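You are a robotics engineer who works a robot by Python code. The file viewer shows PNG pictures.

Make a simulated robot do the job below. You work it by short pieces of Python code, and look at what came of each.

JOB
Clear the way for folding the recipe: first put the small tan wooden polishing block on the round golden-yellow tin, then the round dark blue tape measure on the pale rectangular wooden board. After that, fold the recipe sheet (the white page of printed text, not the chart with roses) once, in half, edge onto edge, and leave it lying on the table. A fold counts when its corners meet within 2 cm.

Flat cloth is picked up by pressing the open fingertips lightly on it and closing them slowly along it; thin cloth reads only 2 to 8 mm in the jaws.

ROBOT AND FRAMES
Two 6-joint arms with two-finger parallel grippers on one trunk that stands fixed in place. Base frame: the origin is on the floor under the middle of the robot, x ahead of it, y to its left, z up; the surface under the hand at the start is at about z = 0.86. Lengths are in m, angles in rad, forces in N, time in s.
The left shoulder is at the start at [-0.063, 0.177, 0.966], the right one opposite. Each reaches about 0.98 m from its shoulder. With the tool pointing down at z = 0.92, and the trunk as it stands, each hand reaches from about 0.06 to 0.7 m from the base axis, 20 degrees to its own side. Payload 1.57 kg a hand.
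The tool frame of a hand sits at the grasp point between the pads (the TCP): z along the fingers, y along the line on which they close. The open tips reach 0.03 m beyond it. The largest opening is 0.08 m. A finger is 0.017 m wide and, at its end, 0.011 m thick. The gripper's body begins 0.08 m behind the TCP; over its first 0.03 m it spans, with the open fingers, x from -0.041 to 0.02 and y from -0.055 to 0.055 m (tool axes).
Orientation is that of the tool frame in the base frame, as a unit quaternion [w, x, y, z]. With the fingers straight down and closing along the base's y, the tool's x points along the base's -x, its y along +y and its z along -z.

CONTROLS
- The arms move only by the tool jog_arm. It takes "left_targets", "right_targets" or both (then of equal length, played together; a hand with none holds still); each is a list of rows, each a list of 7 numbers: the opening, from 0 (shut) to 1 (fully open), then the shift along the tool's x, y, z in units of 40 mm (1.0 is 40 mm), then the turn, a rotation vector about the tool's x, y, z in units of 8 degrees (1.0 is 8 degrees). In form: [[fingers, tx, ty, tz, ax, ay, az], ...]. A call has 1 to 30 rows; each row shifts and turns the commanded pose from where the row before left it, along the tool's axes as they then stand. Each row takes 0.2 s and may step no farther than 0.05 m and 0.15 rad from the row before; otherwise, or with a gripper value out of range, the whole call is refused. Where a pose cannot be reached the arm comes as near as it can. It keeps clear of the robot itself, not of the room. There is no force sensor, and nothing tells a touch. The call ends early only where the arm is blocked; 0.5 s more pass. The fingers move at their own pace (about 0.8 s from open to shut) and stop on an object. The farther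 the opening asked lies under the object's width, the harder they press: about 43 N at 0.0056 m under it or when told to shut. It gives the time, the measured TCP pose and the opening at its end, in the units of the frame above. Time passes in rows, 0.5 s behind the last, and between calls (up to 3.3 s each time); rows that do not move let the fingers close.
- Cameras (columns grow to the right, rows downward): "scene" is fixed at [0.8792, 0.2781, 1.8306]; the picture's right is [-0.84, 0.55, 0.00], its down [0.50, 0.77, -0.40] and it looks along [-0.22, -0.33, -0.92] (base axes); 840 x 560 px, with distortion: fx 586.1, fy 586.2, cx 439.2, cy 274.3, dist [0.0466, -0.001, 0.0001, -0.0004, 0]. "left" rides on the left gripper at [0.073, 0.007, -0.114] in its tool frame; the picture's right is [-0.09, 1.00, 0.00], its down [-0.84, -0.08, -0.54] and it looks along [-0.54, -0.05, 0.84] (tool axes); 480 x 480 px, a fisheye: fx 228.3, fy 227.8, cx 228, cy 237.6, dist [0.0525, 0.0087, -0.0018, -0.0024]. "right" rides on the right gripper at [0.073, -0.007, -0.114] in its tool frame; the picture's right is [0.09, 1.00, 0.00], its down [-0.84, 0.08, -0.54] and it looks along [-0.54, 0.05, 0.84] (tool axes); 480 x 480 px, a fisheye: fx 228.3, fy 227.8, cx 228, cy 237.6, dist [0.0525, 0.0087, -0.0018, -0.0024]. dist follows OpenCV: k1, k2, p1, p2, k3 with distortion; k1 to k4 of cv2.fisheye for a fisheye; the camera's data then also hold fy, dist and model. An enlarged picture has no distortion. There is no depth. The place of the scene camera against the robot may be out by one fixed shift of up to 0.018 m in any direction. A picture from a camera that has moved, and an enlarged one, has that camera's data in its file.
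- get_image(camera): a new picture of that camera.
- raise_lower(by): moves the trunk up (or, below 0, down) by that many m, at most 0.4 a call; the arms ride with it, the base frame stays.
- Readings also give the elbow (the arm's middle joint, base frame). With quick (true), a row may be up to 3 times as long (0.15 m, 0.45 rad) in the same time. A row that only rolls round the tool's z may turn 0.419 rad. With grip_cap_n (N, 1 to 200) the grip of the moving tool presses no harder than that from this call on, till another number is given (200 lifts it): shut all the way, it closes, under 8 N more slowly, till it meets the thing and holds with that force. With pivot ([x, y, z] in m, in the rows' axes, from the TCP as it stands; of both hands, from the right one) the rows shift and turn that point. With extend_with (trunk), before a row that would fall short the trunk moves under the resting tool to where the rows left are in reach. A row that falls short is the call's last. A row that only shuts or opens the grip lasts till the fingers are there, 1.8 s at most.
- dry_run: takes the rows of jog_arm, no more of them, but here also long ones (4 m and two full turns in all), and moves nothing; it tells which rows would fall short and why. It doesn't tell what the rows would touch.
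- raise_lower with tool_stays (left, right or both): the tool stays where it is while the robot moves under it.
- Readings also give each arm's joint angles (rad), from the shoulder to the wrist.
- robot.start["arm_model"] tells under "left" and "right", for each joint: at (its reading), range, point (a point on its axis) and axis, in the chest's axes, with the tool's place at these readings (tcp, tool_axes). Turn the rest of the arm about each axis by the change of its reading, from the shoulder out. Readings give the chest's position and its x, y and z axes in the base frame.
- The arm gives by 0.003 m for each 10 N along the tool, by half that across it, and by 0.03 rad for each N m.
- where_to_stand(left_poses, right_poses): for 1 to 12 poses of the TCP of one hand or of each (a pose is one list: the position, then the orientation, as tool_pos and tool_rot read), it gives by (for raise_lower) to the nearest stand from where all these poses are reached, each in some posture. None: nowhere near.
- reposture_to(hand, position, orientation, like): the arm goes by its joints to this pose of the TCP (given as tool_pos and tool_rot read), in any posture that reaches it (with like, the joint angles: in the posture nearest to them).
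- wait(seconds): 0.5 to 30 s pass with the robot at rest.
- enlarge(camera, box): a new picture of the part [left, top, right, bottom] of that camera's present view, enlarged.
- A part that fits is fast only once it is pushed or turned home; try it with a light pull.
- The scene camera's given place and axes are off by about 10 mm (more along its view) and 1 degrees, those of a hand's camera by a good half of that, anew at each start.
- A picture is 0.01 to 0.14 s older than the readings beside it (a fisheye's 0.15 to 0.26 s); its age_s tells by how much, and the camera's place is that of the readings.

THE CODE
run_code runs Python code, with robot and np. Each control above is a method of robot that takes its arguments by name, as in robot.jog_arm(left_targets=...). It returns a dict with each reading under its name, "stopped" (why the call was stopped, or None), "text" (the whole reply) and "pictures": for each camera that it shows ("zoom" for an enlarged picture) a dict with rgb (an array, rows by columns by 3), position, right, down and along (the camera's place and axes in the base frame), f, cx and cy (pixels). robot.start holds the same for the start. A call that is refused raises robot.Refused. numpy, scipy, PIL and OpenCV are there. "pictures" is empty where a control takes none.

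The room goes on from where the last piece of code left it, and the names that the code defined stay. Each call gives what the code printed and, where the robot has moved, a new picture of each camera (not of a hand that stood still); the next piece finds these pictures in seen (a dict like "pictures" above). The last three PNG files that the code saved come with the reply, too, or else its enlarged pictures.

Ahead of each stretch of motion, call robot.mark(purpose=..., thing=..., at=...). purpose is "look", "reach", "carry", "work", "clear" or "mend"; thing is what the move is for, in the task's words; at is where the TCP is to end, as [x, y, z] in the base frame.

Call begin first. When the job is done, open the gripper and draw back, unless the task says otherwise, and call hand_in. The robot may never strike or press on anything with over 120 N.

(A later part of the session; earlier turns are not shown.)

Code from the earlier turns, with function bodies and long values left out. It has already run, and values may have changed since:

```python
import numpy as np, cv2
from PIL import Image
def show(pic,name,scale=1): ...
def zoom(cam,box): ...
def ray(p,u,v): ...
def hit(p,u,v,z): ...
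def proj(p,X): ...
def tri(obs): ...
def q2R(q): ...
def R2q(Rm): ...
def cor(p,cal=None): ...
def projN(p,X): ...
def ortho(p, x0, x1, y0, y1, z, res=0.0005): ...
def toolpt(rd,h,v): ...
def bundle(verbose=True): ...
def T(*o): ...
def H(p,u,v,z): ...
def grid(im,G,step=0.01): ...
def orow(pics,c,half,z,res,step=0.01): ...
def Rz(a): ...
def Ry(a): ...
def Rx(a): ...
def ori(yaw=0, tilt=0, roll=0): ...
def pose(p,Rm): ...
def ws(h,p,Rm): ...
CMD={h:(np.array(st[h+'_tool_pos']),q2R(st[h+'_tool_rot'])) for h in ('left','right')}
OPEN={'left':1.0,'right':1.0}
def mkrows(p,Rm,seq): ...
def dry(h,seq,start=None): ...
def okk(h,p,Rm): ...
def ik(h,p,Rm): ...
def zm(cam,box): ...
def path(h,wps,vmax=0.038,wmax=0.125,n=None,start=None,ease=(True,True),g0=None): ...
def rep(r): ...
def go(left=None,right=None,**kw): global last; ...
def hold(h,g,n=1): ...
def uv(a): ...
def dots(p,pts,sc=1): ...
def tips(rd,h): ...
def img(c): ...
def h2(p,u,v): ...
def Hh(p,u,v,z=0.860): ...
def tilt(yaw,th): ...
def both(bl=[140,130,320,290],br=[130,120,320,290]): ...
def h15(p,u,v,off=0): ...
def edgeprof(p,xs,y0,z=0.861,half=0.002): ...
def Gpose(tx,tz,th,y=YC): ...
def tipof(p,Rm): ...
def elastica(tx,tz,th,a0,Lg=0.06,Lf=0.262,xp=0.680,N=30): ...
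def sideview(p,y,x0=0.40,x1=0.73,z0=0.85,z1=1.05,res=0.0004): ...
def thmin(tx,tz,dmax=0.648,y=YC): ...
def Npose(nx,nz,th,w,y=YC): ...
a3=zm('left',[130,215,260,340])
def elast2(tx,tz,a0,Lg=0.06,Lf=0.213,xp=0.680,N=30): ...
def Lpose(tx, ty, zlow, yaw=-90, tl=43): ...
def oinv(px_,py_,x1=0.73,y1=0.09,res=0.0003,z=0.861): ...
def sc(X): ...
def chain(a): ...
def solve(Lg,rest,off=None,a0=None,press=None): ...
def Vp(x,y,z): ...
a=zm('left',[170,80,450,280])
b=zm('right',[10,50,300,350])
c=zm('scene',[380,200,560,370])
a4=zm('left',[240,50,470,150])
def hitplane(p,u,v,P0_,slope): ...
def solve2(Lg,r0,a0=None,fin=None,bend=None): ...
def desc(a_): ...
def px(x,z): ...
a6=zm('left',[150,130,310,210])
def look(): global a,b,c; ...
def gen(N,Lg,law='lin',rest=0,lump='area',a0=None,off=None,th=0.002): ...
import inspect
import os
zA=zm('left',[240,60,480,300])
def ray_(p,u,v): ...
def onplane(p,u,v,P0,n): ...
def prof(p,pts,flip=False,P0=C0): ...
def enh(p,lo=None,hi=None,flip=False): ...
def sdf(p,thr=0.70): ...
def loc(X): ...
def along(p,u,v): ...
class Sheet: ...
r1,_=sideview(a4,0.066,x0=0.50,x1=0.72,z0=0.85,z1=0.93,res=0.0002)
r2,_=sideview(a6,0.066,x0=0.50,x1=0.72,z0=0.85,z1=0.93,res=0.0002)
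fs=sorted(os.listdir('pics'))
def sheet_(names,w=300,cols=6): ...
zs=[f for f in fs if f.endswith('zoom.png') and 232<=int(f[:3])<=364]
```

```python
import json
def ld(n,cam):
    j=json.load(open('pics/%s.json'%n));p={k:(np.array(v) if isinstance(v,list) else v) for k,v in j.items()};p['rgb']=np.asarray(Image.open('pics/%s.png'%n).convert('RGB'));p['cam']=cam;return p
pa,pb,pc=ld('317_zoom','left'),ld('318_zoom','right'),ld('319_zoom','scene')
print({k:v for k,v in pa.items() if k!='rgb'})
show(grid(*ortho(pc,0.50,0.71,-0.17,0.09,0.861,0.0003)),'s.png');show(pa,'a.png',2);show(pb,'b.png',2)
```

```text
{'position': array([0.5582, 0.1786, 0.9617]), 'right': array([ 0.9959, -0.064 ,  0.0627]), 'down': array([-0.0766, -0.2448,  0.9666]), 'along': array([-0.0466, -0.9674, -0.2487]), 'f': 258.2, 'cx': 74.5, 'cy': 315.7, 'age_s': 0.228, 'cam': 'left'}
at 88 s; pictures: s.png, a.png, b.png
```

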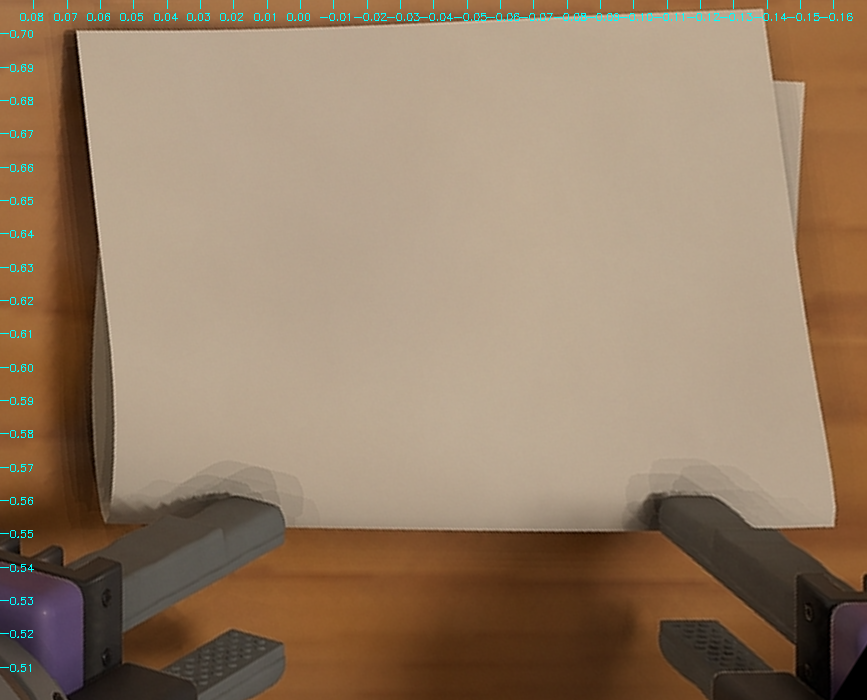

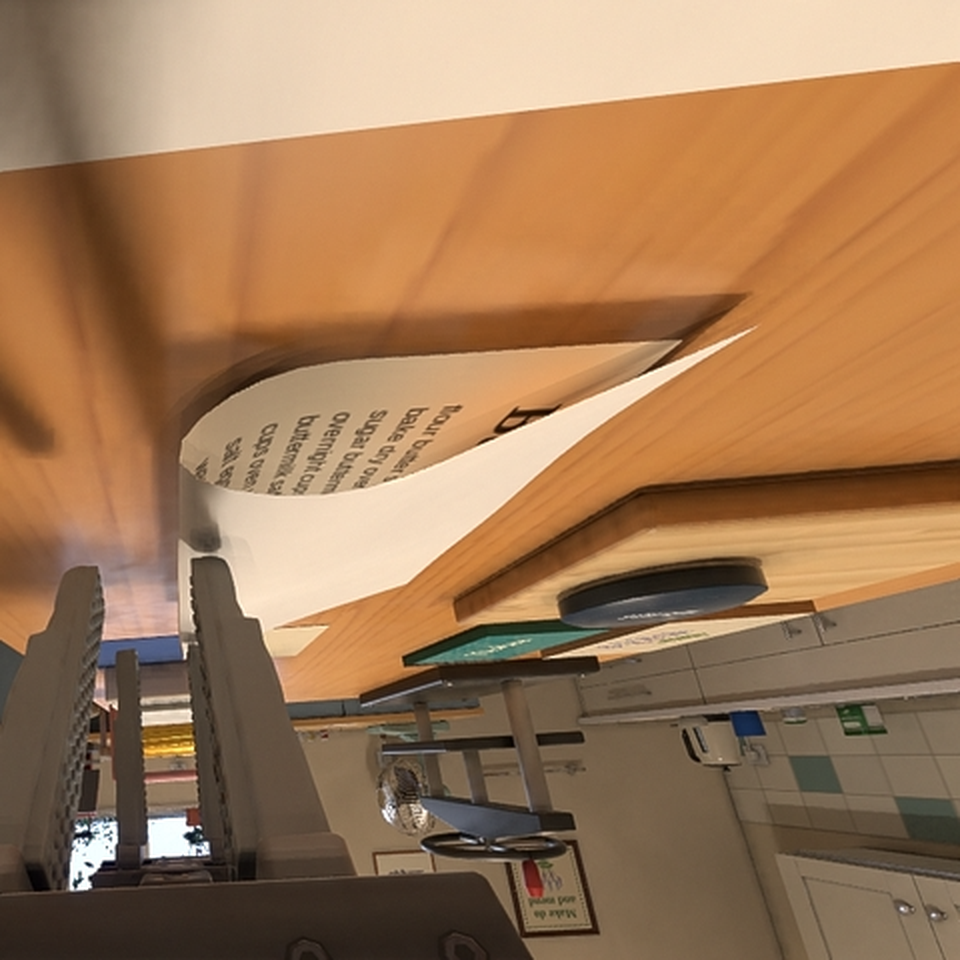

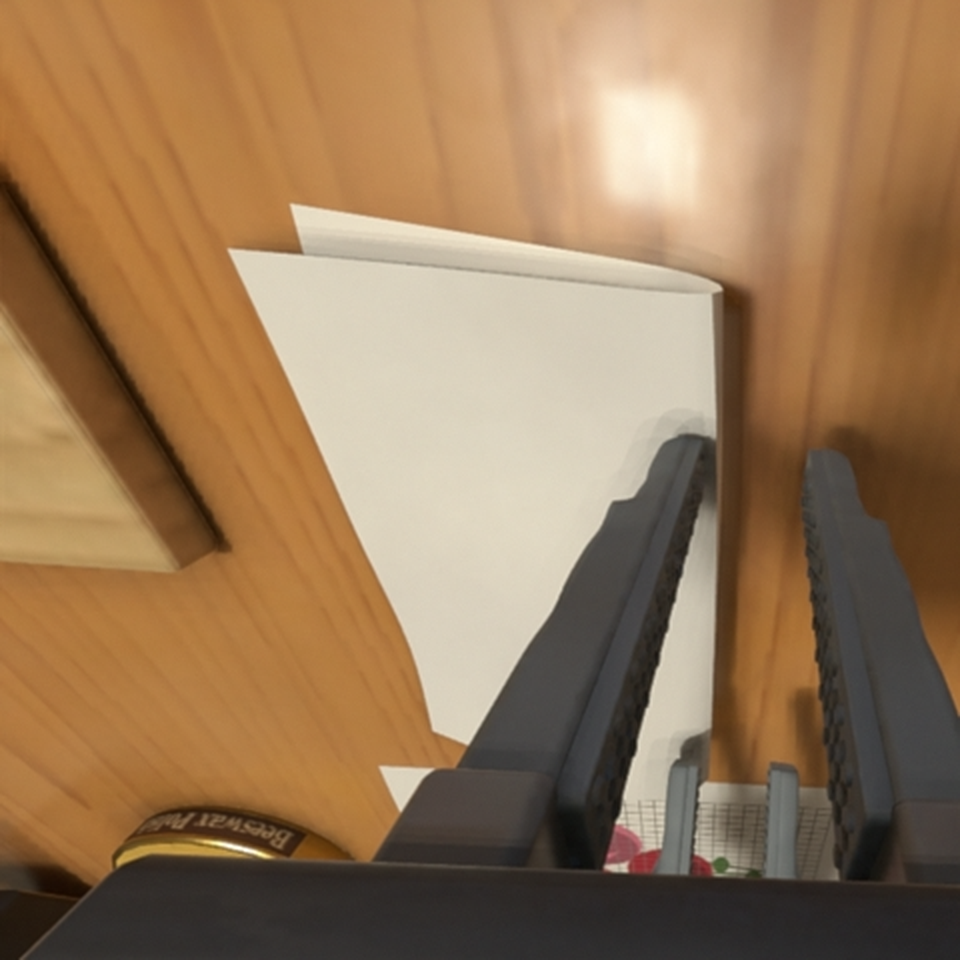

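```python
def setrow(S,i,deg):
    I=S.Hn[:,:2]//S.nj;S.th0[(I[:,0]==i)&(I[:,1]==i)]=np.radians(deg)*SG
def setcol(S,j,deg,i0=5):
    I=S.Hn[:,:2]//S.nj;J=S.Hn[:,:2]%S.nj;S.th0[(J[:,0]==j)&(J[:,1]==j)&(I.min(1)>=i0)]=np.radians(deg)*SG
S_=Sheet();X=S_.init([0,0,60,112,20,3,0]);th,_=S_.ang(X);SG=np.sign(th[np.argmax(abs(th))]);print(SG)
def rows(S,X):
    th,_=S.ang(X);I=S.Hn[:,:2]//S.nj
    return np.round([np.degrees(SG*th[(I[:,0]==i)&(I[:,1]==i)]).mean() for i in range(1,S.ni-1)])
for diag in ['a','x']:
  for c_ in [45,55,65,75]:
    for p4 in [20,45,70,95]:
        S_=Sheet(c=c_,ks=1000,diag=diag);setrow(S_,4,p4);X,E=S_.solve(S_.init([0,0,60,112,20,3,0]),1500);print(diag,c_,p4,rows(S_,X),end='');S_.rep(X)
```

```text
1.0
a 45 20 [ -0.  -0.  21. 117.  41.   1. -12.] B-C [  7.8 -23.9   1. ] A-D [-24.2 -21.4   1. ] front z [1. 1. 1. 1. 1. 1. 1.] H [30. 30. 31. 32. 32. 32. 31.]
a 45 45 [ -0.  -0.  15. 137.  32.  -3. -12.] B-C [  3.9 -11.8   1. ] A-D [-11.9 -11.1   1. ] front z [1. 1. 1. 1. 1. 1. 1.] H [22. 21. 22. 23. 23. 23. 23.]
a 45 70 [ -0.  -0.   8. 152.  25.  -5.  -7.] B-C [ 1.2 -5.2  1. ] A-D [-6.  -5.1  1. ] front z [1. 1. 1. 1. 1. 1. 1.] H [13. 13. 15. 15. 16. 16. 17.]
a 45 95 [ -0.  -0.   3. 164.  18.  -5.  -3.] B-C [ 0.2 -1.9  1. ] A-D [-2.6 -1.9  1. ] front z [1. 1. 1. 1. 1. 1. 1.] H [ 6.  7.  8.  9.  9. 10. 11.]
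a 55 20 [-0.  0. 26. 93. 45. 14. -0.] B-C [  9.7 -37.3   0.9] A-D [-41.4 -30.7   1.1] front z [1. 1. 1. 1. 1. 1. 1.] H [44. 44. 44. 43. 41. 39. 37.]
a 55 45 [ -0.  -0.  21. 116.  36.   9.  -3.] B-C [  6.8 -21.5   0.9] A-D [-22.5 -19.3   1. ] front z [1. 1. 1. 1. 1. 1. 1.] H [33. 34. 34. 34. 33. 32. 30.]
a 55 70 [ -0.  -0.  15. 135.  28.   3.  -6.] B-C [  3.7 -11.2   0.9] A-D [-11.1 -10.6   1. ] front z [1. 1. 1. 1. 1. 1. 1.] H [22. 24. 24. 24. 24. 24. 23.]
a 55 95 [ -0.  -0.  10. 152.  21.  -1.  -7.] B-C [ 1.5 -4.8  1. ] A-D [-4.7 -4.7  1. ] front z [1. 1. 1. 1. 1. 1. 1.] H [14. 15. 15. 16. 16. 16. 15.]
a 65 20 [-0.  4. 34. 82. 40. 17.  4.] B-C [ 15.4 -44.    0.9] A-D [-40.4 -36.2   3.7] front z [1. 1. 1. 1. 2. 3. 4.] H [55. 54. 52. 50. 47. 44. 42.]
a 65 45 [ -0.   1.  26. 105.  36.  14.   3.] B-C [  7.9 -26.1   0.9] A-D [-26.5 -23.1   1.5] front z [1. 1. 1. 1. 1. 1. 1.] H [43. 43. 42. 40. 38. 36. 34.]
a 65 70 [ -0.   0.  19. 124.  29.  10.   1.] B-C [  4.4 -14.8   0.9] A-D [-15.5 -13.7   1.1] front z [1. 1. 1. 1. 1. 1. 1.] H [31. 32. 31. 31. 30. 28. 27.]
a 65 95 [ -0.  -0.  13. 142.  22.   5.  -2.] B-C [ 2.4 -7.5  0.9] A-D [-7.5 -7.1  1. ] front z [1. 1. 1. 1. 1. 1. 1.] H [20. 21. 21. 21. 21. 20. 19.]
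a 75 20 [ 0.  1. -4.  6. -4.  0.  0.] B-C [-296.9    0.     1. ] A-D [-296.9    0.     1. ] front z [1. 1. 1. 1. 1. 1. 1.] H [2. 2. 1. 2. 2. 2. 2.]
a 75 45 [-0.  3. 27. 96. 34. 16.  5.] B-C [  4.5 -30.4   1. ] A-D [-27.4 -26.6  22.3] front z [ 1.  6. 10. 14. 17. 20. 22.] H [48. 49. 48. 46. 46. 47. 47.]
a 75 70 [ -0.   2.  23. 117.  29.  13.   3.] B-C [  4.6 -17.1   0.9] A-D [-16.2 -16.    5.9] front z [1. 1. 1. 2. 4. 5. 6.] H [38. 38. 37. 35. 34. 32. 32.]
a 75 95 [ -0.   0.  16. 136.  23.   9.   1.] B-C [ 2.5 -8.7  0.9] A-D [-9.  -8.4  1.3] front z [1. 1. 1. 1. 1. 1. 1.] H [26. 26. 26. 25. 24. 23. 22.]
x 45 20 [ -0.  -1.   7. 129.  51.   8. -10.] B-C [-13.4  -0.1   1. ] A-D [-13.4   0.1   1. ] front z [1. 1. 1. 1. 1. 1. 1.] H [28. 30. 29. 30. 29. 30. 28.]
x 45 45 [ -0.  -1.   6. 148.  36.  -1. -12.] B-C [-5.3 -0.1  1. ] A-D [-5.3  0.1  1. ] front z [1. 1. 1. 1. 1. 1. 1.] H [18. 19. 19. 20. 19. 19. 18.]
x 45 70 [  0.  -1.   1. 158.  26.  -3.  -7.] B-C [-2.7 -0.1  1. ] A-D [-2.7  0.1  1. ] front z [1. 1. 1. 1. 1. 1. 1.] H [11. 13. 12. 13. 12. 13. 11.]
x 45 95 [  0.  -1.   0. 167.  16.  -5.  -2.] B-C [-1.  -0.1  1. ] A-D [-1.   0.1  1. ] front z [1. 1. 1. 1. 1. 1. 1.] H [5. 8. 7. 8. 7. 8. 5.]
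x 55 20 [ -0.  -0.  32. 104.  44.  15.   1.] B-C [-11.4  -0.    1. ] A-D [-11.4   0.1   1. ] front z [1. 1. 1. 1. 1. 1. 1.] H [43. 45. 44. 45. 44. 45. 43.]
x 55 45 [ -0.  -0.  23. 122.  36.  11.  -2.] B-C [-7.2 -0.1  1. ] A-D [-7.2  0.1  1. ] front z [1. 1. 1. 1. 1. 1. 1.] H [33. 35. 34. 35. 34. 35. 33.]
x 55 70 [ -0.  -1.  15. 140.  28.   5.  -5.] B-C [-3.8 -0.1  0.9] A-D [-3.8  0.1  0.9] front z [1. 1. 1. 1. 1. 1. 1.] H [22. 25. 23. 25. 23. 25. 22.]
x 55 95 [ -0.  -1.   7. 156.  20.  -0.  -7.] B-C [-1.7 -0.1  0.9] A-D [-1.7  0.1  0.9] front z [1. 1. 1. 1. 1. 1. 1.] H [11. 14. 13. 15. 13. 14. 11.]
x 65 20 [-1.  1. 39. 91. 43. 20.  6.] B-C [-12.3  -0.1   1. ] A-D [-12.3   0.1   1. ] front z [1. 1. 1. 1. 1. 1. 1.] H [48. 51. 49. 51. 49. 51. 48.]
x 65 45 [ -0.   0.  30. 109.  36.  16.   3.] B-C [-8.8 -0.1  1. ] A-D [-8.8  0.1  1. ] front z [1. 1. 1. 1. 1. 1. 1.] H [39. 42. 40. 42. 40. 42. 39.]
x 65 70 [ -0.  -0.  21. 127.  28.  11.   1.] B-C [-5.3 -0.1  1. ] A-D [-5.3  0.1  1. ] front z [1. 1. 1. 1. 1. 1. 1.] H [30. 32. 31. 33. 31. 32. 30.]
x 65 95 [ -0.  -0.  14. 144.  21.   6.  -2.] B-C [-2.6 -0.1  0.9] A-D [-2.6  0.1  0.9] front z [1. 1. 1. 1. 1. 1. 1.] H [19. 22. 21. 23. 21. 22. 19.]
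x 75 20 [ 0.  1. -3.  7. -3.  1.  0.] B-C [-296.9   -0.     1. ] A-D [-296.9   -0.     1. ] front z [1. 1. 1. 1. 1. 1. 1.] H [1. 2. 1. 2. 1. 2. 1.]
x 75 45 [-0.  1. 24. 96. 34. 18.  6.] B-C [-12.3  -0.2  36.2] A-D [-12.3   0.3  36.2] front z [36. 38. 39. 39. 39. 38. 36.] H [54. 54. 56. 55. 56. 54. 54.]
x 75 70 [ -0.   1.  24. 120.  28.  14.   4.] B-C [-6.3 -0.1  1. ] A-D [-6.3  0.2  1. ] front z [1. 1. 2. 2. 2. 1. 1.] H [34. 37. 35. 37. 35. 37. 34.]
x 75 95 [ -0.   0.  17. 137.  22.   9.   2.] B-C [-3.4 -0.1  0.9] A-D [-3.4  0.1  0.9] front z [1. 1. 1. 1. 1. 1. 1.] H [24. 27. 25. 27. 25. 27. 24.]
at 88 s; pictures: none, as the robot has not moved
```

```python
print('obs: rows ~[0 0 60 112 23 2 -2], B-C (18.5,-4.4,13) A-D (10,-1,1.5)')
for diag in ['a','b','x']:
  for c_,p4,p3,cu in [(55,60,35,0),(65,70,35,0),(65,70,50,0),(65,80,50,0),(65,75,45,-30),(55,60,45,-30)]:
        S_=Sheet(c=c_,ks=1000,diag=diag);setrow(S_,4,p4);setrow(S_,3,p3);setcol(S_,1,cu);X,E=S_.solve(S_.init([0,0,60,112,20,3,0]),1500);print(diag,c_,p4,p3,cu,rows(S_,X),end='');S_.rep(X)
```

```text
obs: rows ~[0 0 60 112 23 2 -2], B-C (18.5,-4.4,13) A-D (10,-1,1.5)
a 55 60 35 0 [ -0.   0.  67. 109.  14.  -5. -10.] B-C [ 30.8 -18.    0.9] A-D [  7.2 -16.7   1. ] front z [1. 1. 1. 1. 1. 1. 1.] H [38. 37. 36. 35. 33. 32. 32.]
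a 65 70 35 0 [ -0.   1.  60. 111.  16.   2.  -4.] B-C [ 24.6 -14.3   0.9] A-D [  5.2 -13.4   1. ] front z [1. 1. 1. 1. 1. 1. 1.] H [38. 36. 35. 34. 34. 34. 34.]
a 65 70 50 0 [ -0.   1.  77. 103.  11.  -2.  -6.] B-C [ 34.  -12.6   0.9] A-D [ 17.1 -11.9   1. ] front z [1. 1. 1. 1. 1. 1. 1.] H [38. 38. 37. 36. 36. 35. 34.]
a 65 80 50 0 [ -0.   0.  72. 111.   9.  -3.  -6.] B-C [ 29.1 -10.1   0.9] A-D [15.5 -9.7  1. ] front z [1. 1. 1. 1. 1. 1. 1.] H [37. 37. 36. 35. 35. 34. 33.]
a 65 75 45 -30 [ -0.   1.  69. 110.  12.  -0.  -4.] B-C [ 30.  -13.    5.5] A-D [ 12.2 -11.7   1. ] front z [5. 0. 2. 1. 1. 1. 1.] H [38. 37. 36. 35. 34. 33. 33.]
a 55 60 45 -30 [ -0.   1.  83. 102.   9.  -7. -10.] B-C [ 40.2 -17.5   1.1] A-D [ 17.  -16.1   0.9] front z [1. 0. 2. 1. 1. 1. 1.] H [37. 37. 37. 37. 36. 35. 34.]
b 55 60 35 0 [ -0.   0.  67. 109.  14.  -5. -10.] B-C [ 7.2 16.7  1. ] A-D [30.8 18.   0.9] front z [1. 1. 1. 1. 1. 1. 1.] H [32. 32. 33. 35. 36. 37. 38.]
b 65 70 35 0 [ -0.   1.  60. 111.  16.   2.  -4.] B-C [ 5.2 13.4  1. ] A-D [24.6 14.2  0.9] front z [1. 1. 1. 1. 1. 1. 1.] H [34. 34. 34. 34. 35. 36. 38.]
b 65 70 50 0 [ -0.   1.  77. 103.  11.  -2.  -6.] B-C [17.1 11.9  1. ] A-D [34.  12.6  0.9] front z [1. 1. 1. 1. 1. 1. 1.] H [34. 35. 36. 36. 37. 38. 38.]
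b 65 80 50 0 [ -0.   0.  72. 111.   9.  -3.  -6.] B-C [15.5  9.7  1. ] A-D [29.1 10.1  0.9] front z [1. 1. 1. 1. 1. 1. 1.] H [33. 34. 35. 35. 36. 37. 37.]
b 65 75 45 -30 [ -0.   1.  69. 109.  11.  -2.  -5.] B-C [14.7  9.9 10. ] A-D [28.2 11.8  0.9] front z [10.  1.  1.  1.  1.  1.  1.] H [35. 32. 34. 35. 36. 37. 37.]
b 55 60 45 -30 [ -0.   1.  82. 102.   8.  -7.  -9.] B-C [18.6 15.   7. ] A-D [39.  16.8  1. ] front z [7. 1. 1. 1. 1. 1. 1.] H [34. 35. 36. 37. 37. 37. 37.]
x 55 60 35 0 [ -0.  -0.  70. 112.  14.  -4. -10.] B-C [19.8  0.   0.9] A-D [19.8 -0.   0.9] front z [1. 1. 1. 1. 1. 1. 1.] H [35. 35. 35. 35. 35. 35. 35.]
x 65 70 35 0 [ -0.   0.  61. 112.  16.   2.  -3.] B-C [14.8 -0.   0.9] A-D [14.8  0.   0.9] front z [1. 1. 1. 1. 1. 1. 1.] H [33. 35. 34. 36. 34. 35. 33.]
x 65 70 50 0 [ -0.   0.  78. 104.  11.  -1.  -5.] B-C [25.3  0.   0.9] A-D [25.3 -0.   0.9] front z [1. 1. 1. 1. 1. 1. 1.] H [36. 36. 36. 36. 36. 36. 36.]
x 65 80 50 0 [ -0.   0.  73. 112.  10.  -3.  -6.] B-C [22.2  0.   0.9] A-D [22.2 -0.   0.9] front z [1. 1. 1. 1. 1. 1. 1.] H [35. 35. 35. 35. 35. 35. 35.]
x 65 75 45 -30 [ -0.   0.  70. 110.  12.  -1.  -4.] B-C [21.9 -1.2  7.9] A-D [19.8 -0.2  0.9] front z [8. 0. 2. 1. 1. 1. 1.] H [35. 35. 35. 35. 35. 35. 35.]
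x 55 60 45 -30 [ -0.   0.  85. 104.   9.  -7. -11.] B-C [30.3 -0.8  4.6] A-D [28.7 -0.4  0.9] front z [5. 0. 1. 1. 1. 1. 1.] H [37. 37. 37. 37. 37. 37. 37.]
at 88 s; pictures: none, as the robot has not moved
```

```python
def withforce(S,fx,fy):
    nj=S.nj
    def ex_(X):
        g=np.zeros_like(X);F=np.array([fx,fy,0.])*(210/S.h)/nj
        g[-nj:]-=F;g[:2*nj]+=F/2
        e=(g*X).sum()
        # keep the bottom square
        d=X[0,0]-X[nj-1,0];e+=50*d*d;g[0,0]+=100*d;g[nj-1,0]-=100*d
        return e,g
    S.extra=ex_
for diag in ['a','x']:
  for fx,fy in [(0,0),(-.3,0),(-.6,0),(-1.2,0),(0,.3),(0,.6),(-.2,.2)]:
        S_=Sheet(c=65,ks=1000,diag=diag);setrow(S_,4,70);setrow(S_,3,35);setcol(S_,1,-35);withforce(S_,fx,fy);X,E=S_.solve(S_.init([0,0,60,112,20,3,0]),2000);print(diag,fx,fy,rows(S_,X),end='');S_.rep(X)
```

```text
a 0 0 [ -0.   1.  60. 111.  16.   2.  -2.] B-C [ 26.8 -16.1   7. ] A-D [  5.  -14.1   1. ] front z [7. 0. 3. 2. 1. 1. 1.] H [39. 37. 35. 34. 34. 34. 34.]
a -0.3 0 [ -0.   1.  56. 112.  17.   3.  -2.] B-C [ 24.4 -15.9   6.7] A-D [  2.5 -14.    1. ] front z [7. 0. 3. 2. 1. 1. 1.] H [38. 35. 34. 34. 34. 35. 34.]
a -0.6 0 [ -0.   0.  53. 113.  19.   4.  -2.] B-C [ 22.1 -15.9   6.3] A-D [  0.1 -14.    1. ] front z [6. 0. 3. 2. 1. 1. 1.] H [37. 34. 34. 35. 35. 35. 35.]
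a -1.2 0 [ -0.  -0.  47. 113.  23.   7.  -0.] B-C [ 17.4 -15.9   5.2] A-D [ -5.3 -14.2   1. ] front z [5. 0. 3. 2. 1. 1. 1.] H [36. 33. 35. 36. 36. 36. 36.]
a 0 0.3 [ -0.   1.  60. 112.  16.   2.  -2.] B-C [ 24.2 -11.9   6.6] A-D [  7.4 -10.5   1. ] front z [7. 0. 3. 2. 1. 1. 1.] H [38. 36. 34. 34. 34. 34. 34.]
a 0 0.6 [ -0.   1.  61. 113.  16.   3.  -2.] B-C [21.9 -7.9  6.2] A-D [ 9.9 -6.9  1. ] front z [6. 0. 3. 2. 1. 1. 1.] H [37. 35. 34. 34. 34. 35. 35.]
a -0.2 0.2 [ -0.   1.  58. 112.  17.   3.  -2.] B-C [ 23.5 -13.2   6.5] A-D [  4.9 -11.7   1. ] front z [6. 0. 3. 2. 1. 1. 1.] H [38. 35. 34. 34. 34. 35. 34.]
x 0 0 [ -0.   0.  60. 112.  17.   2.  -3.] B-C [16.3 -1.2  9.3] A-D [14.2  0.2  0.9] front z [9. 1. 3. 2. 1. 1. 1.] H [36. 36. 35. 37. 35. 36. 33.]
x -0.3 0 [ -0.  -0.  57. 112.  18.   3.  -2.] B-C [13.6 -1.   9.1] A-D [11.8  0.4  0.9] front z [9. 0. 3. 2. 1. 1. 1.] H [37. 37. 36. 37. 35. 36. 33.]
x -0.6 0 [ -0.  -0.  53. 113.  20.   5.  -2.] B-C [10.9 -0.7  8.9] A-D [9.3 0.6 0.9] front z [9. 0. 3. 2. 1. 1. 1.] H [37. 38. 36. 38. 36. 37. 34.]
x -1.2 0 [ -0.  -0.  47. 113.  24.   8.  -0.] B-C [ 5.1 -0.3  8.5] A-D [3.9 0.8 0.9] front z [8. 0. 3. 2. 1. 1. 1.] H [39. 39. 38. 39. 37. 38. 36.]
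x 0 0.3 [ -0.   0.  60. 111.  17.   2.  -3.] B-C [13.3  3.   9.1] A-D [16.9  4.4  0.9] front z [9. 1. 3. 2. 1. 1. 1.] H [36. 36. 35. 37. 35. 36. 34.]
x 0 0.6 [ -0.   0.  61. 111.  17.   2.  -3.] B-C [10.4  7.1  9.1] A-D [19.8  8.7  0.9] front z [9. 1. 3. 2. 1. 1. 1.] H [36. 36. 36. 37. 35. 36. 35.]
x -0.2 0.2 [ -0.  -0.  58. 112.  18.   3.  -3.] B-C [12.5  1.7  9.1] A-D [14.4  3.1  0.9] front z [9. 1. 3. 2. 1. 1. 1.] H [36. 37. 36. 37. 35. 36. 33.]
at 88 s; pictures: none, as the robot has not moved
```

```python
def edgeview(p,C,angd,name,res=0.00018):
    an=np.radians(angd);e=np.array([np.cos(an),np.sin(an),0])
    xs=np.arange(-0.15,0.03,res);zs=np.arange(0.05,-0.008,-res)
    G=C+xs[None,:,None]*e+zs[:,None,None]*np.array([0,0,1.])
    u=projN(cor(p),G).astype(np.float32);im=cv2.remap(p['rgb'].astype(np.uint8),u[...,0],u[...,1],cv2.INTER_CUBIC)
    for x in np.arange(-0.14,0.03,0.01): j=int((x+0.15)/res);cv2.line(im,(j,0),(j,8),(0,255,255));cv2.putText(im,'%d'%round(x*1000),(j-14,20),0,0.35,(0,255,255))
    for z_ in np.arange(0,0.05,0.01): i=int((0.05-z_)/res);cv2.line(im,(0,i),(im.shape[1],i),(0,255,255),1);cv2.putText(im,'%d'%round(z_*1000),(10,i-2),0,0.35,(0,255,255))
    cv2.putText(im,name,(900,50),0,0.7,(255,0,0),2);return im
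def fromedge(p,uvC,uvE,sc_=1):
    C=H(p,uvC[0]*sc_,uvC[1]*sc_,0.859);E=H(p,uvE[0]*sc_,uvE[1]*sc_,0.859);d=C-E;return C,np.degrees(np.arctan2(d[1],d[0]))
p317,p332,p349=pa,ld('332_zoom','left'),ld('349_zoom','left')
out=[]
for p,uc,ue,k,nm in [(p317,(682,341),(420,356),.5,'t60'),(p332,(545,134),(300,147),.8,'t70'),(p349,(527,231),(300,246),.8,'t75'),(zA,(873,543),(500,607),.5,'t88')]:
    C,an=fromedge(p,uc,ue,k);print(nm,np.round(C,4),round(an,1));out.append(edgeview(p,C,an,nm))
show(np.vstack(out),'a.png')
```

```text
t60 [0.7    0.0567 0.859 ] -2.9
t70 [0.7015 0.058  0.859 ] -3.1
t75 [0.6978 0.0588 0.859 ] -2.4
t88 [0.6613 0.0706 0.859 ] 7.7
at 88 s; pictures: a.png
```

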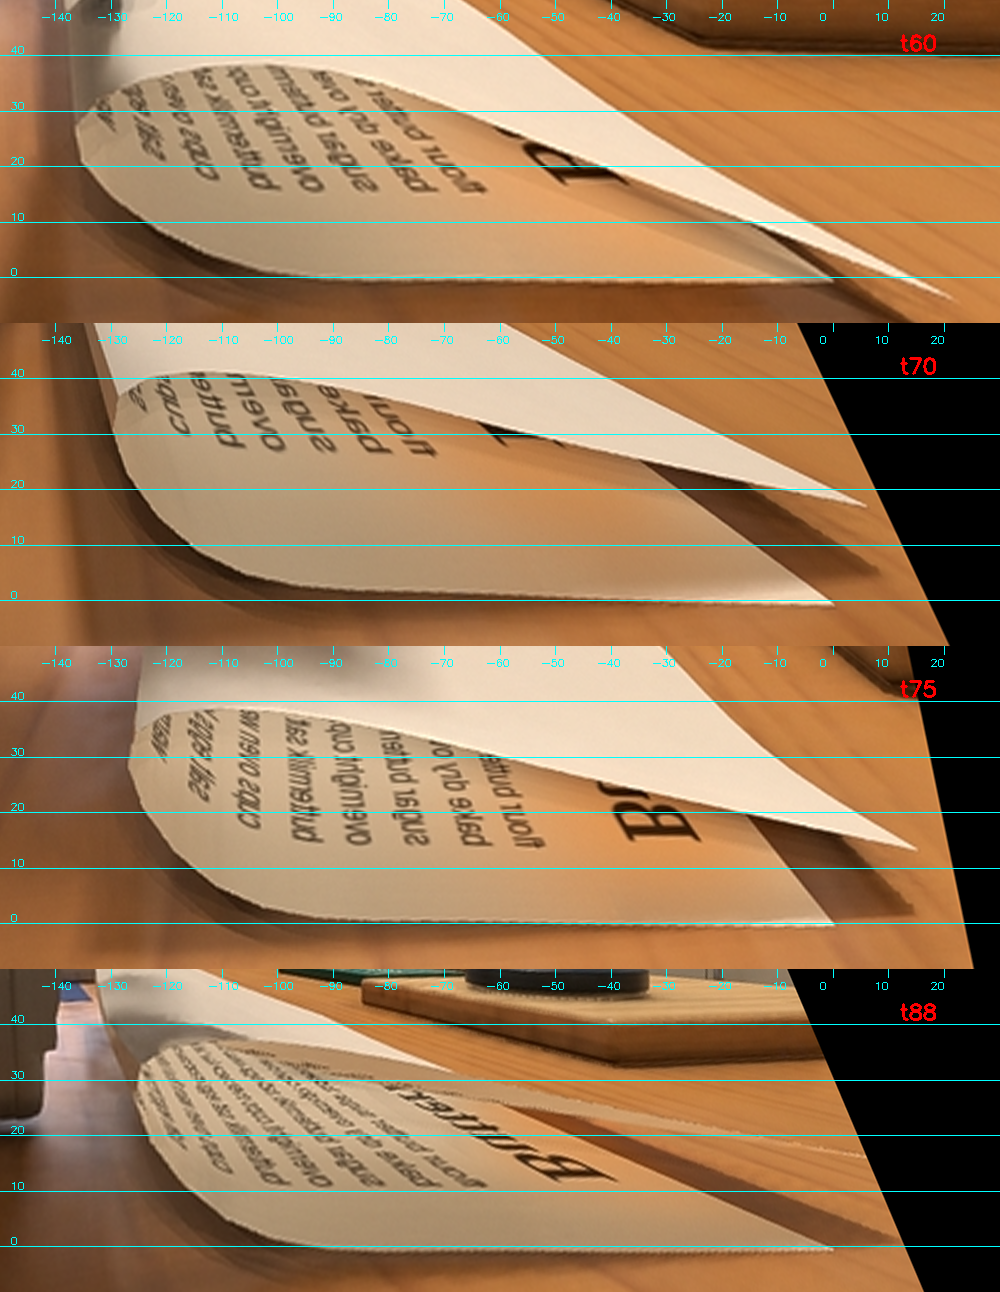

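```python
pr=Vp(0.651,-0.158,0.8665)
sr_=path('right',[(*Vp(0.630,-0.115,0.914),0.0),(*Vp(0.649,-0.158,0.897),0.0),(*pr,0.0)])
RL=CMD['left'][1]
sl_=path('left',[(np.array([0.512,0.030,0.935]),RL,0.0),(np.array([0.555,0.090,0.958]),RL,0.35),(np.array([0.600,0.130,0.960]),RL,1.0)],n=len(sr_))
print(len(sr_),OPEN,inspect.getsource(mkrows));dry('right',sr_);dry('left',sl_)
```

```text
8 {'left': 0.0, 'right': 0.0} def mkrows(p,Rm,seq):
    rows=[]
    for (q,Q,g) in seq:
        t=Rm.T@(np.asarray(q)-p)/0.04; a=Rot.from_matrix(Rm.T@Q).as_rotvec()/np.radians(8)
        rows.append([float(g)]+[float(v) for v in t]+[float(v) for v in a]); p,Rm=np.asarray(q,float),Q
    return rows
at 88 s; pictures: scene
```

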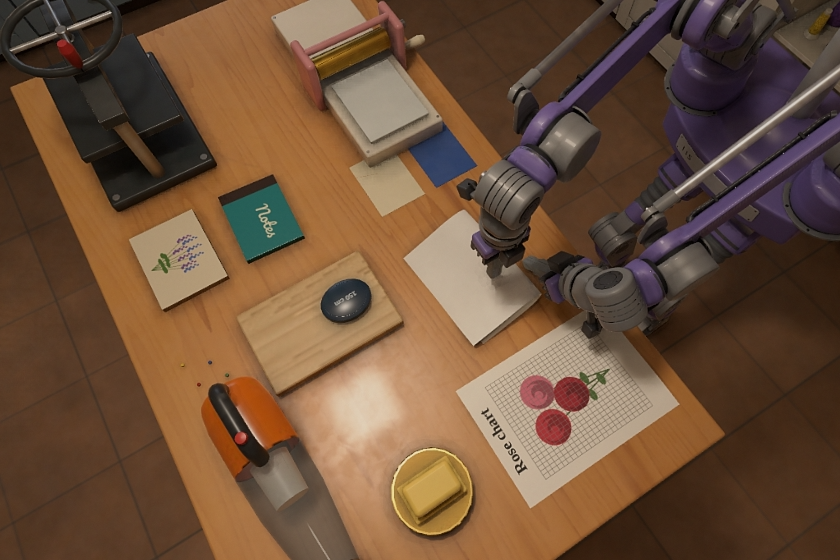

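```python
sr_=path('right',[(*Vp(0.630,-0.115,0.914),0.0),(*Vp(0.649,-0.158,0.897),0.0),(*pr,0.0)],n=12)
sl_=path('left',[(np.array([0.512,0.030,0.935]),RL,0.0),(np.array([0.555,0.090,0.958]),RL,0.35),(np.array([0.600,0.130,0.960]),RL,1.0)],n=12)
print(robot.dry_run(left_targets=mkrows(*CMD['left'],sl_),right_targets=mkrows(*CMD['right'],sr_))['text'][:400])
print(ik('right',*pr))
```

```text
every row is in reach
[-0.028  0.901  0.     1.414 -0.005  1.41  -1.543  0.638]
at 88 s; pictures: scene
```

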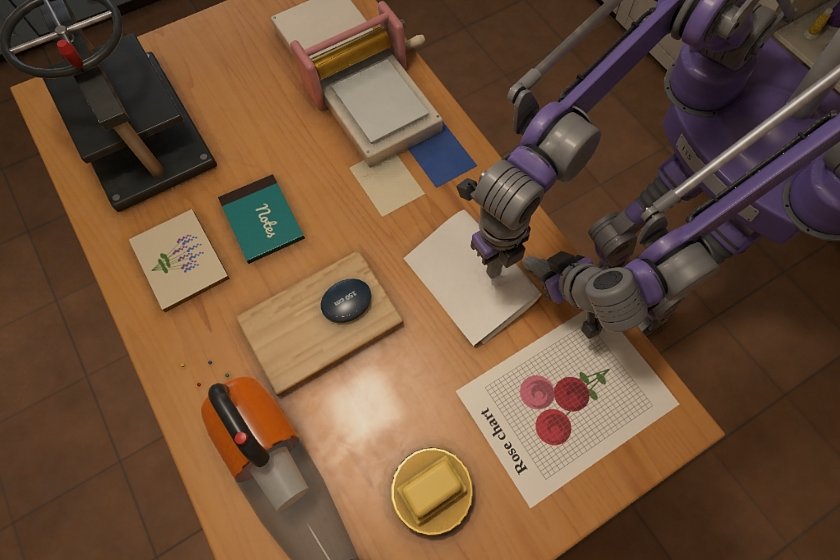

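```python
robot.mark(purpose='mend',thing='recipe sheet',at=[float(v) for v in pr[0]])
r=go(left=sl_,right=sr_)
def look2():
    global a,b,c
    a=zm('left',[170,90,400,280]);b=zm('right',[110,110,330,300]);c=zm('scene',[380,200,560,370])
    show(grid(*ortho(c,0.50,0.71,-0.17,0.09,0.861,0.0003)),'s.png');show(a,'a.png',2);show(b,'b.png',2)
look2()
```

```text
left [0.6   0.13  0.961] err mm [0. 0. 1.] rot deg [-0.08 -0.01 -0.26] w 0.0799
right [ 0.652  -0.1574  0.8967] err mm [1.  0.6 0.2] rot deg [ 0.08 -0.08  0.  ] w 0.0
stopped: None clock 90.3 chest [-0.0932, -0.0007, 0.9708]
at 90 s; pictures: scene, right, left, s.png, a.png, b.png
```

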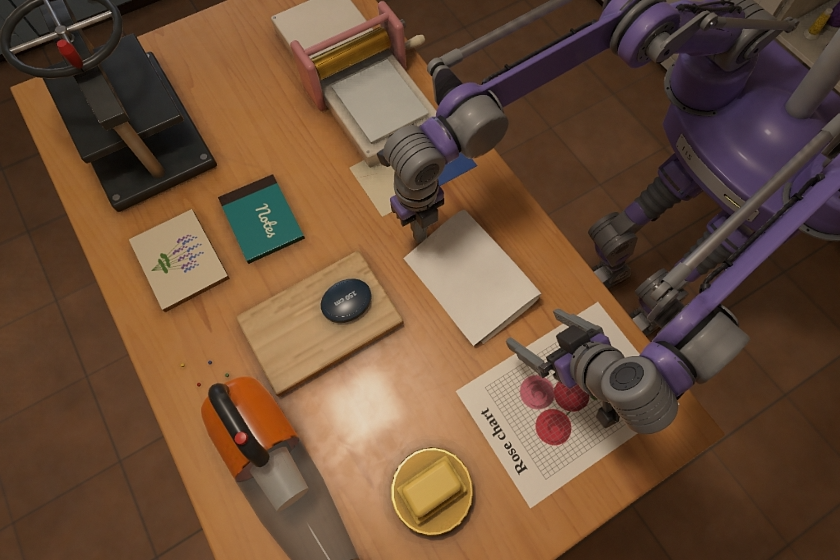

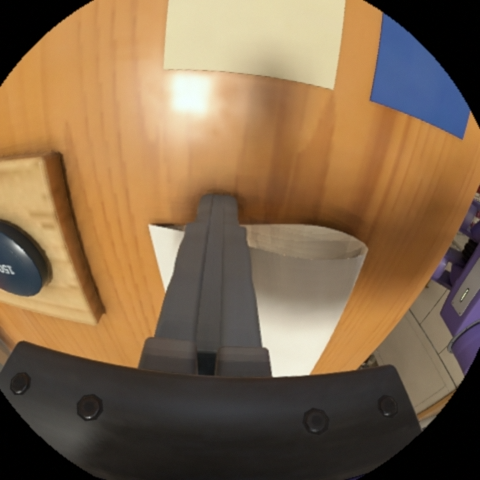

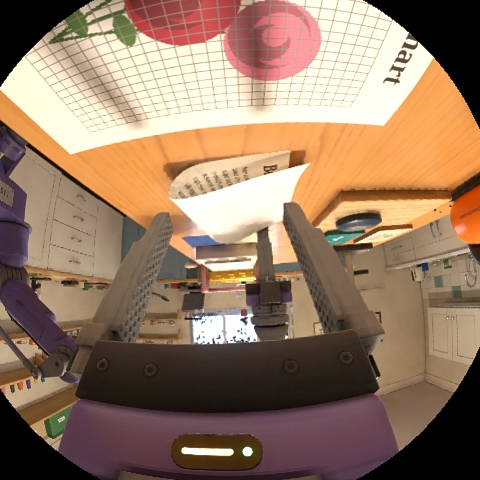

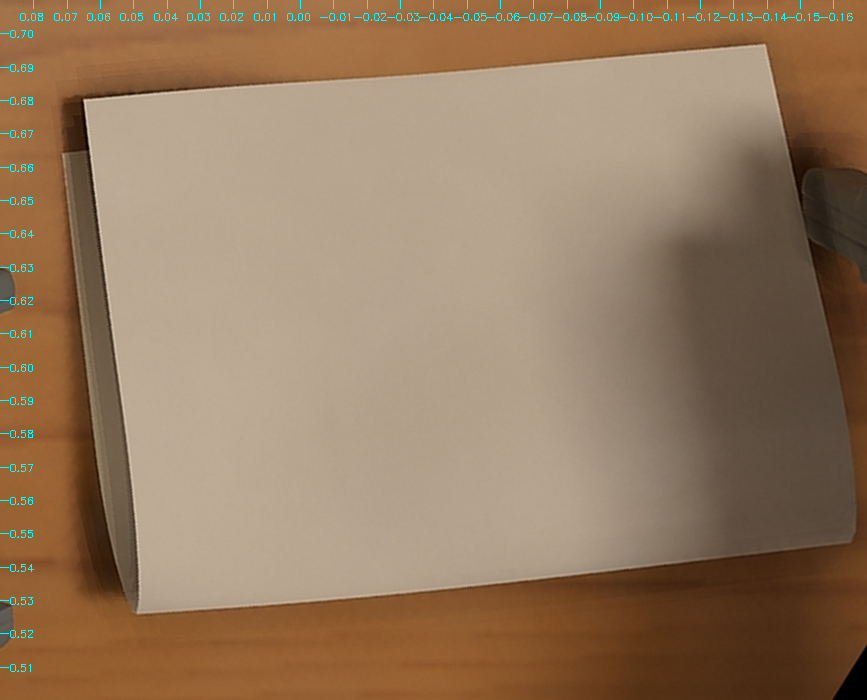

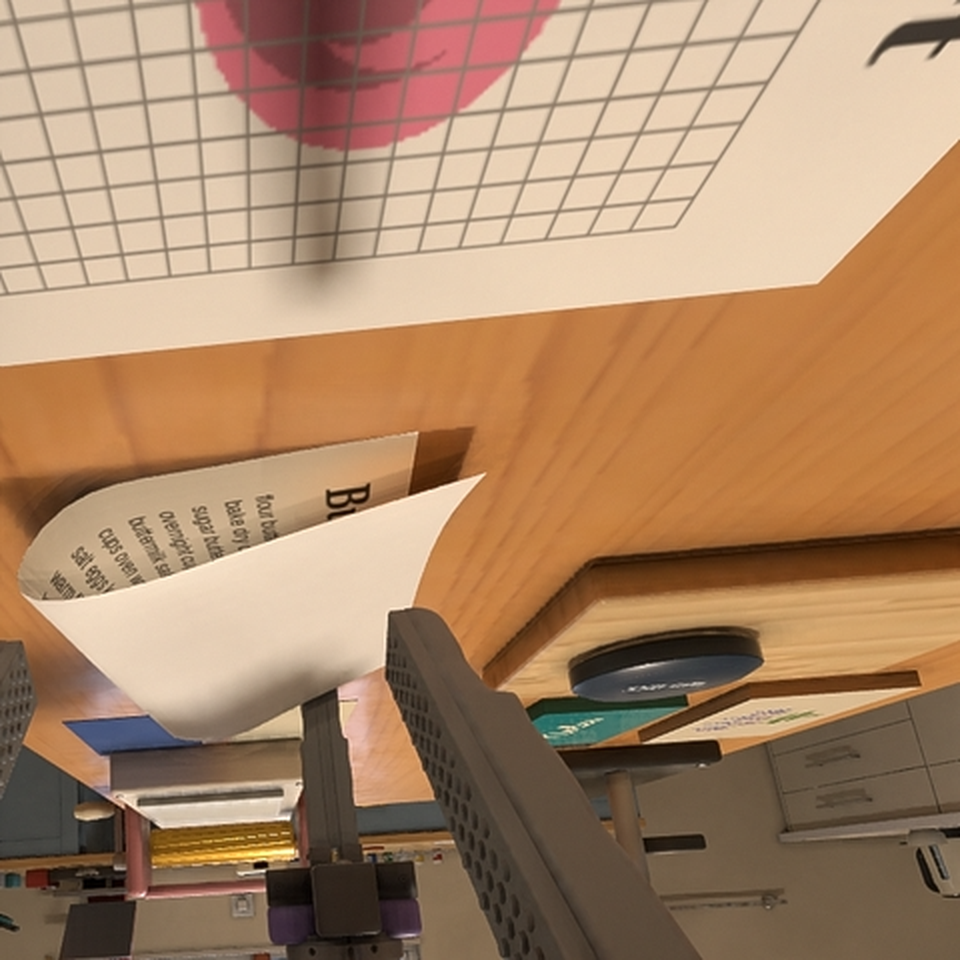

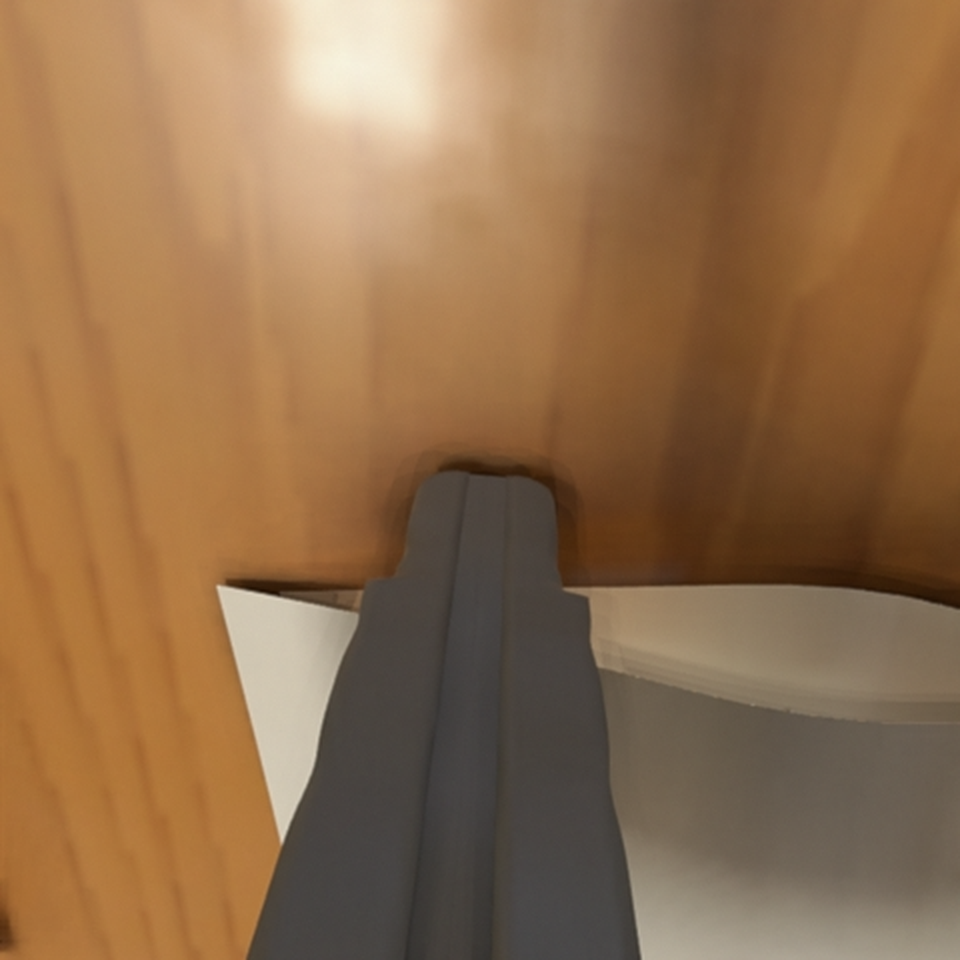

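```python
def look3():
    global a,b,c
    a=zm('left',[200,130,330,240]);b=zm('right',[130,170,260,280]);c=zm('scene',[395,200,550,355])
    show(grid(*ortho(c,0.64,0.71,-0.16,0.09,0.861,0.0002)),'s.png');show(a,'a.png',2);show(b,'b.png',2)
look3();pre=(a,b,c)
p,R=Vp(0.651,-0.1490,0.8665)
robot.mark(purpose='mend',thing='recipe sheet',at=[float(v) for v in p])
sq=path('right',[(p,R,0.0)],n=6)
r=go(right=sq,left=hold('left',1.0,len(sq)))
look3()
show(np.vstack([grid(*ortho(pre[2],0.64,0.71,-0.16,0.09,0.861,0.0002)),grid(*ortho(c,0.64,0.71,-0.16,0.09,0.861,0.0002))]),'s.png')
show(np.hstack([pre[0]['rgb'],a['rgb']]),'a.png',2);show(np.hstack([pre[1]['rgb'],b['rgb']]),'b.png',2)
```

```text
left [0.5998 0.1296 0.9609] err mm [-0.2 -0.4  0.9] rot deg [-0.08 -0.01 -0.26] w 0.0799
right [ 0.6503 -0.1477  0.8964] err mm [-0.7  1.3 -0.1] rot deg [ 0.08 -0.08  0.  ] w 0.0
stopped: None clock 91.8 chest [-0.0933, -0.0007, 0.9708]
at 92 s; pictures: scene, right, s.png, a.png, b.png
```

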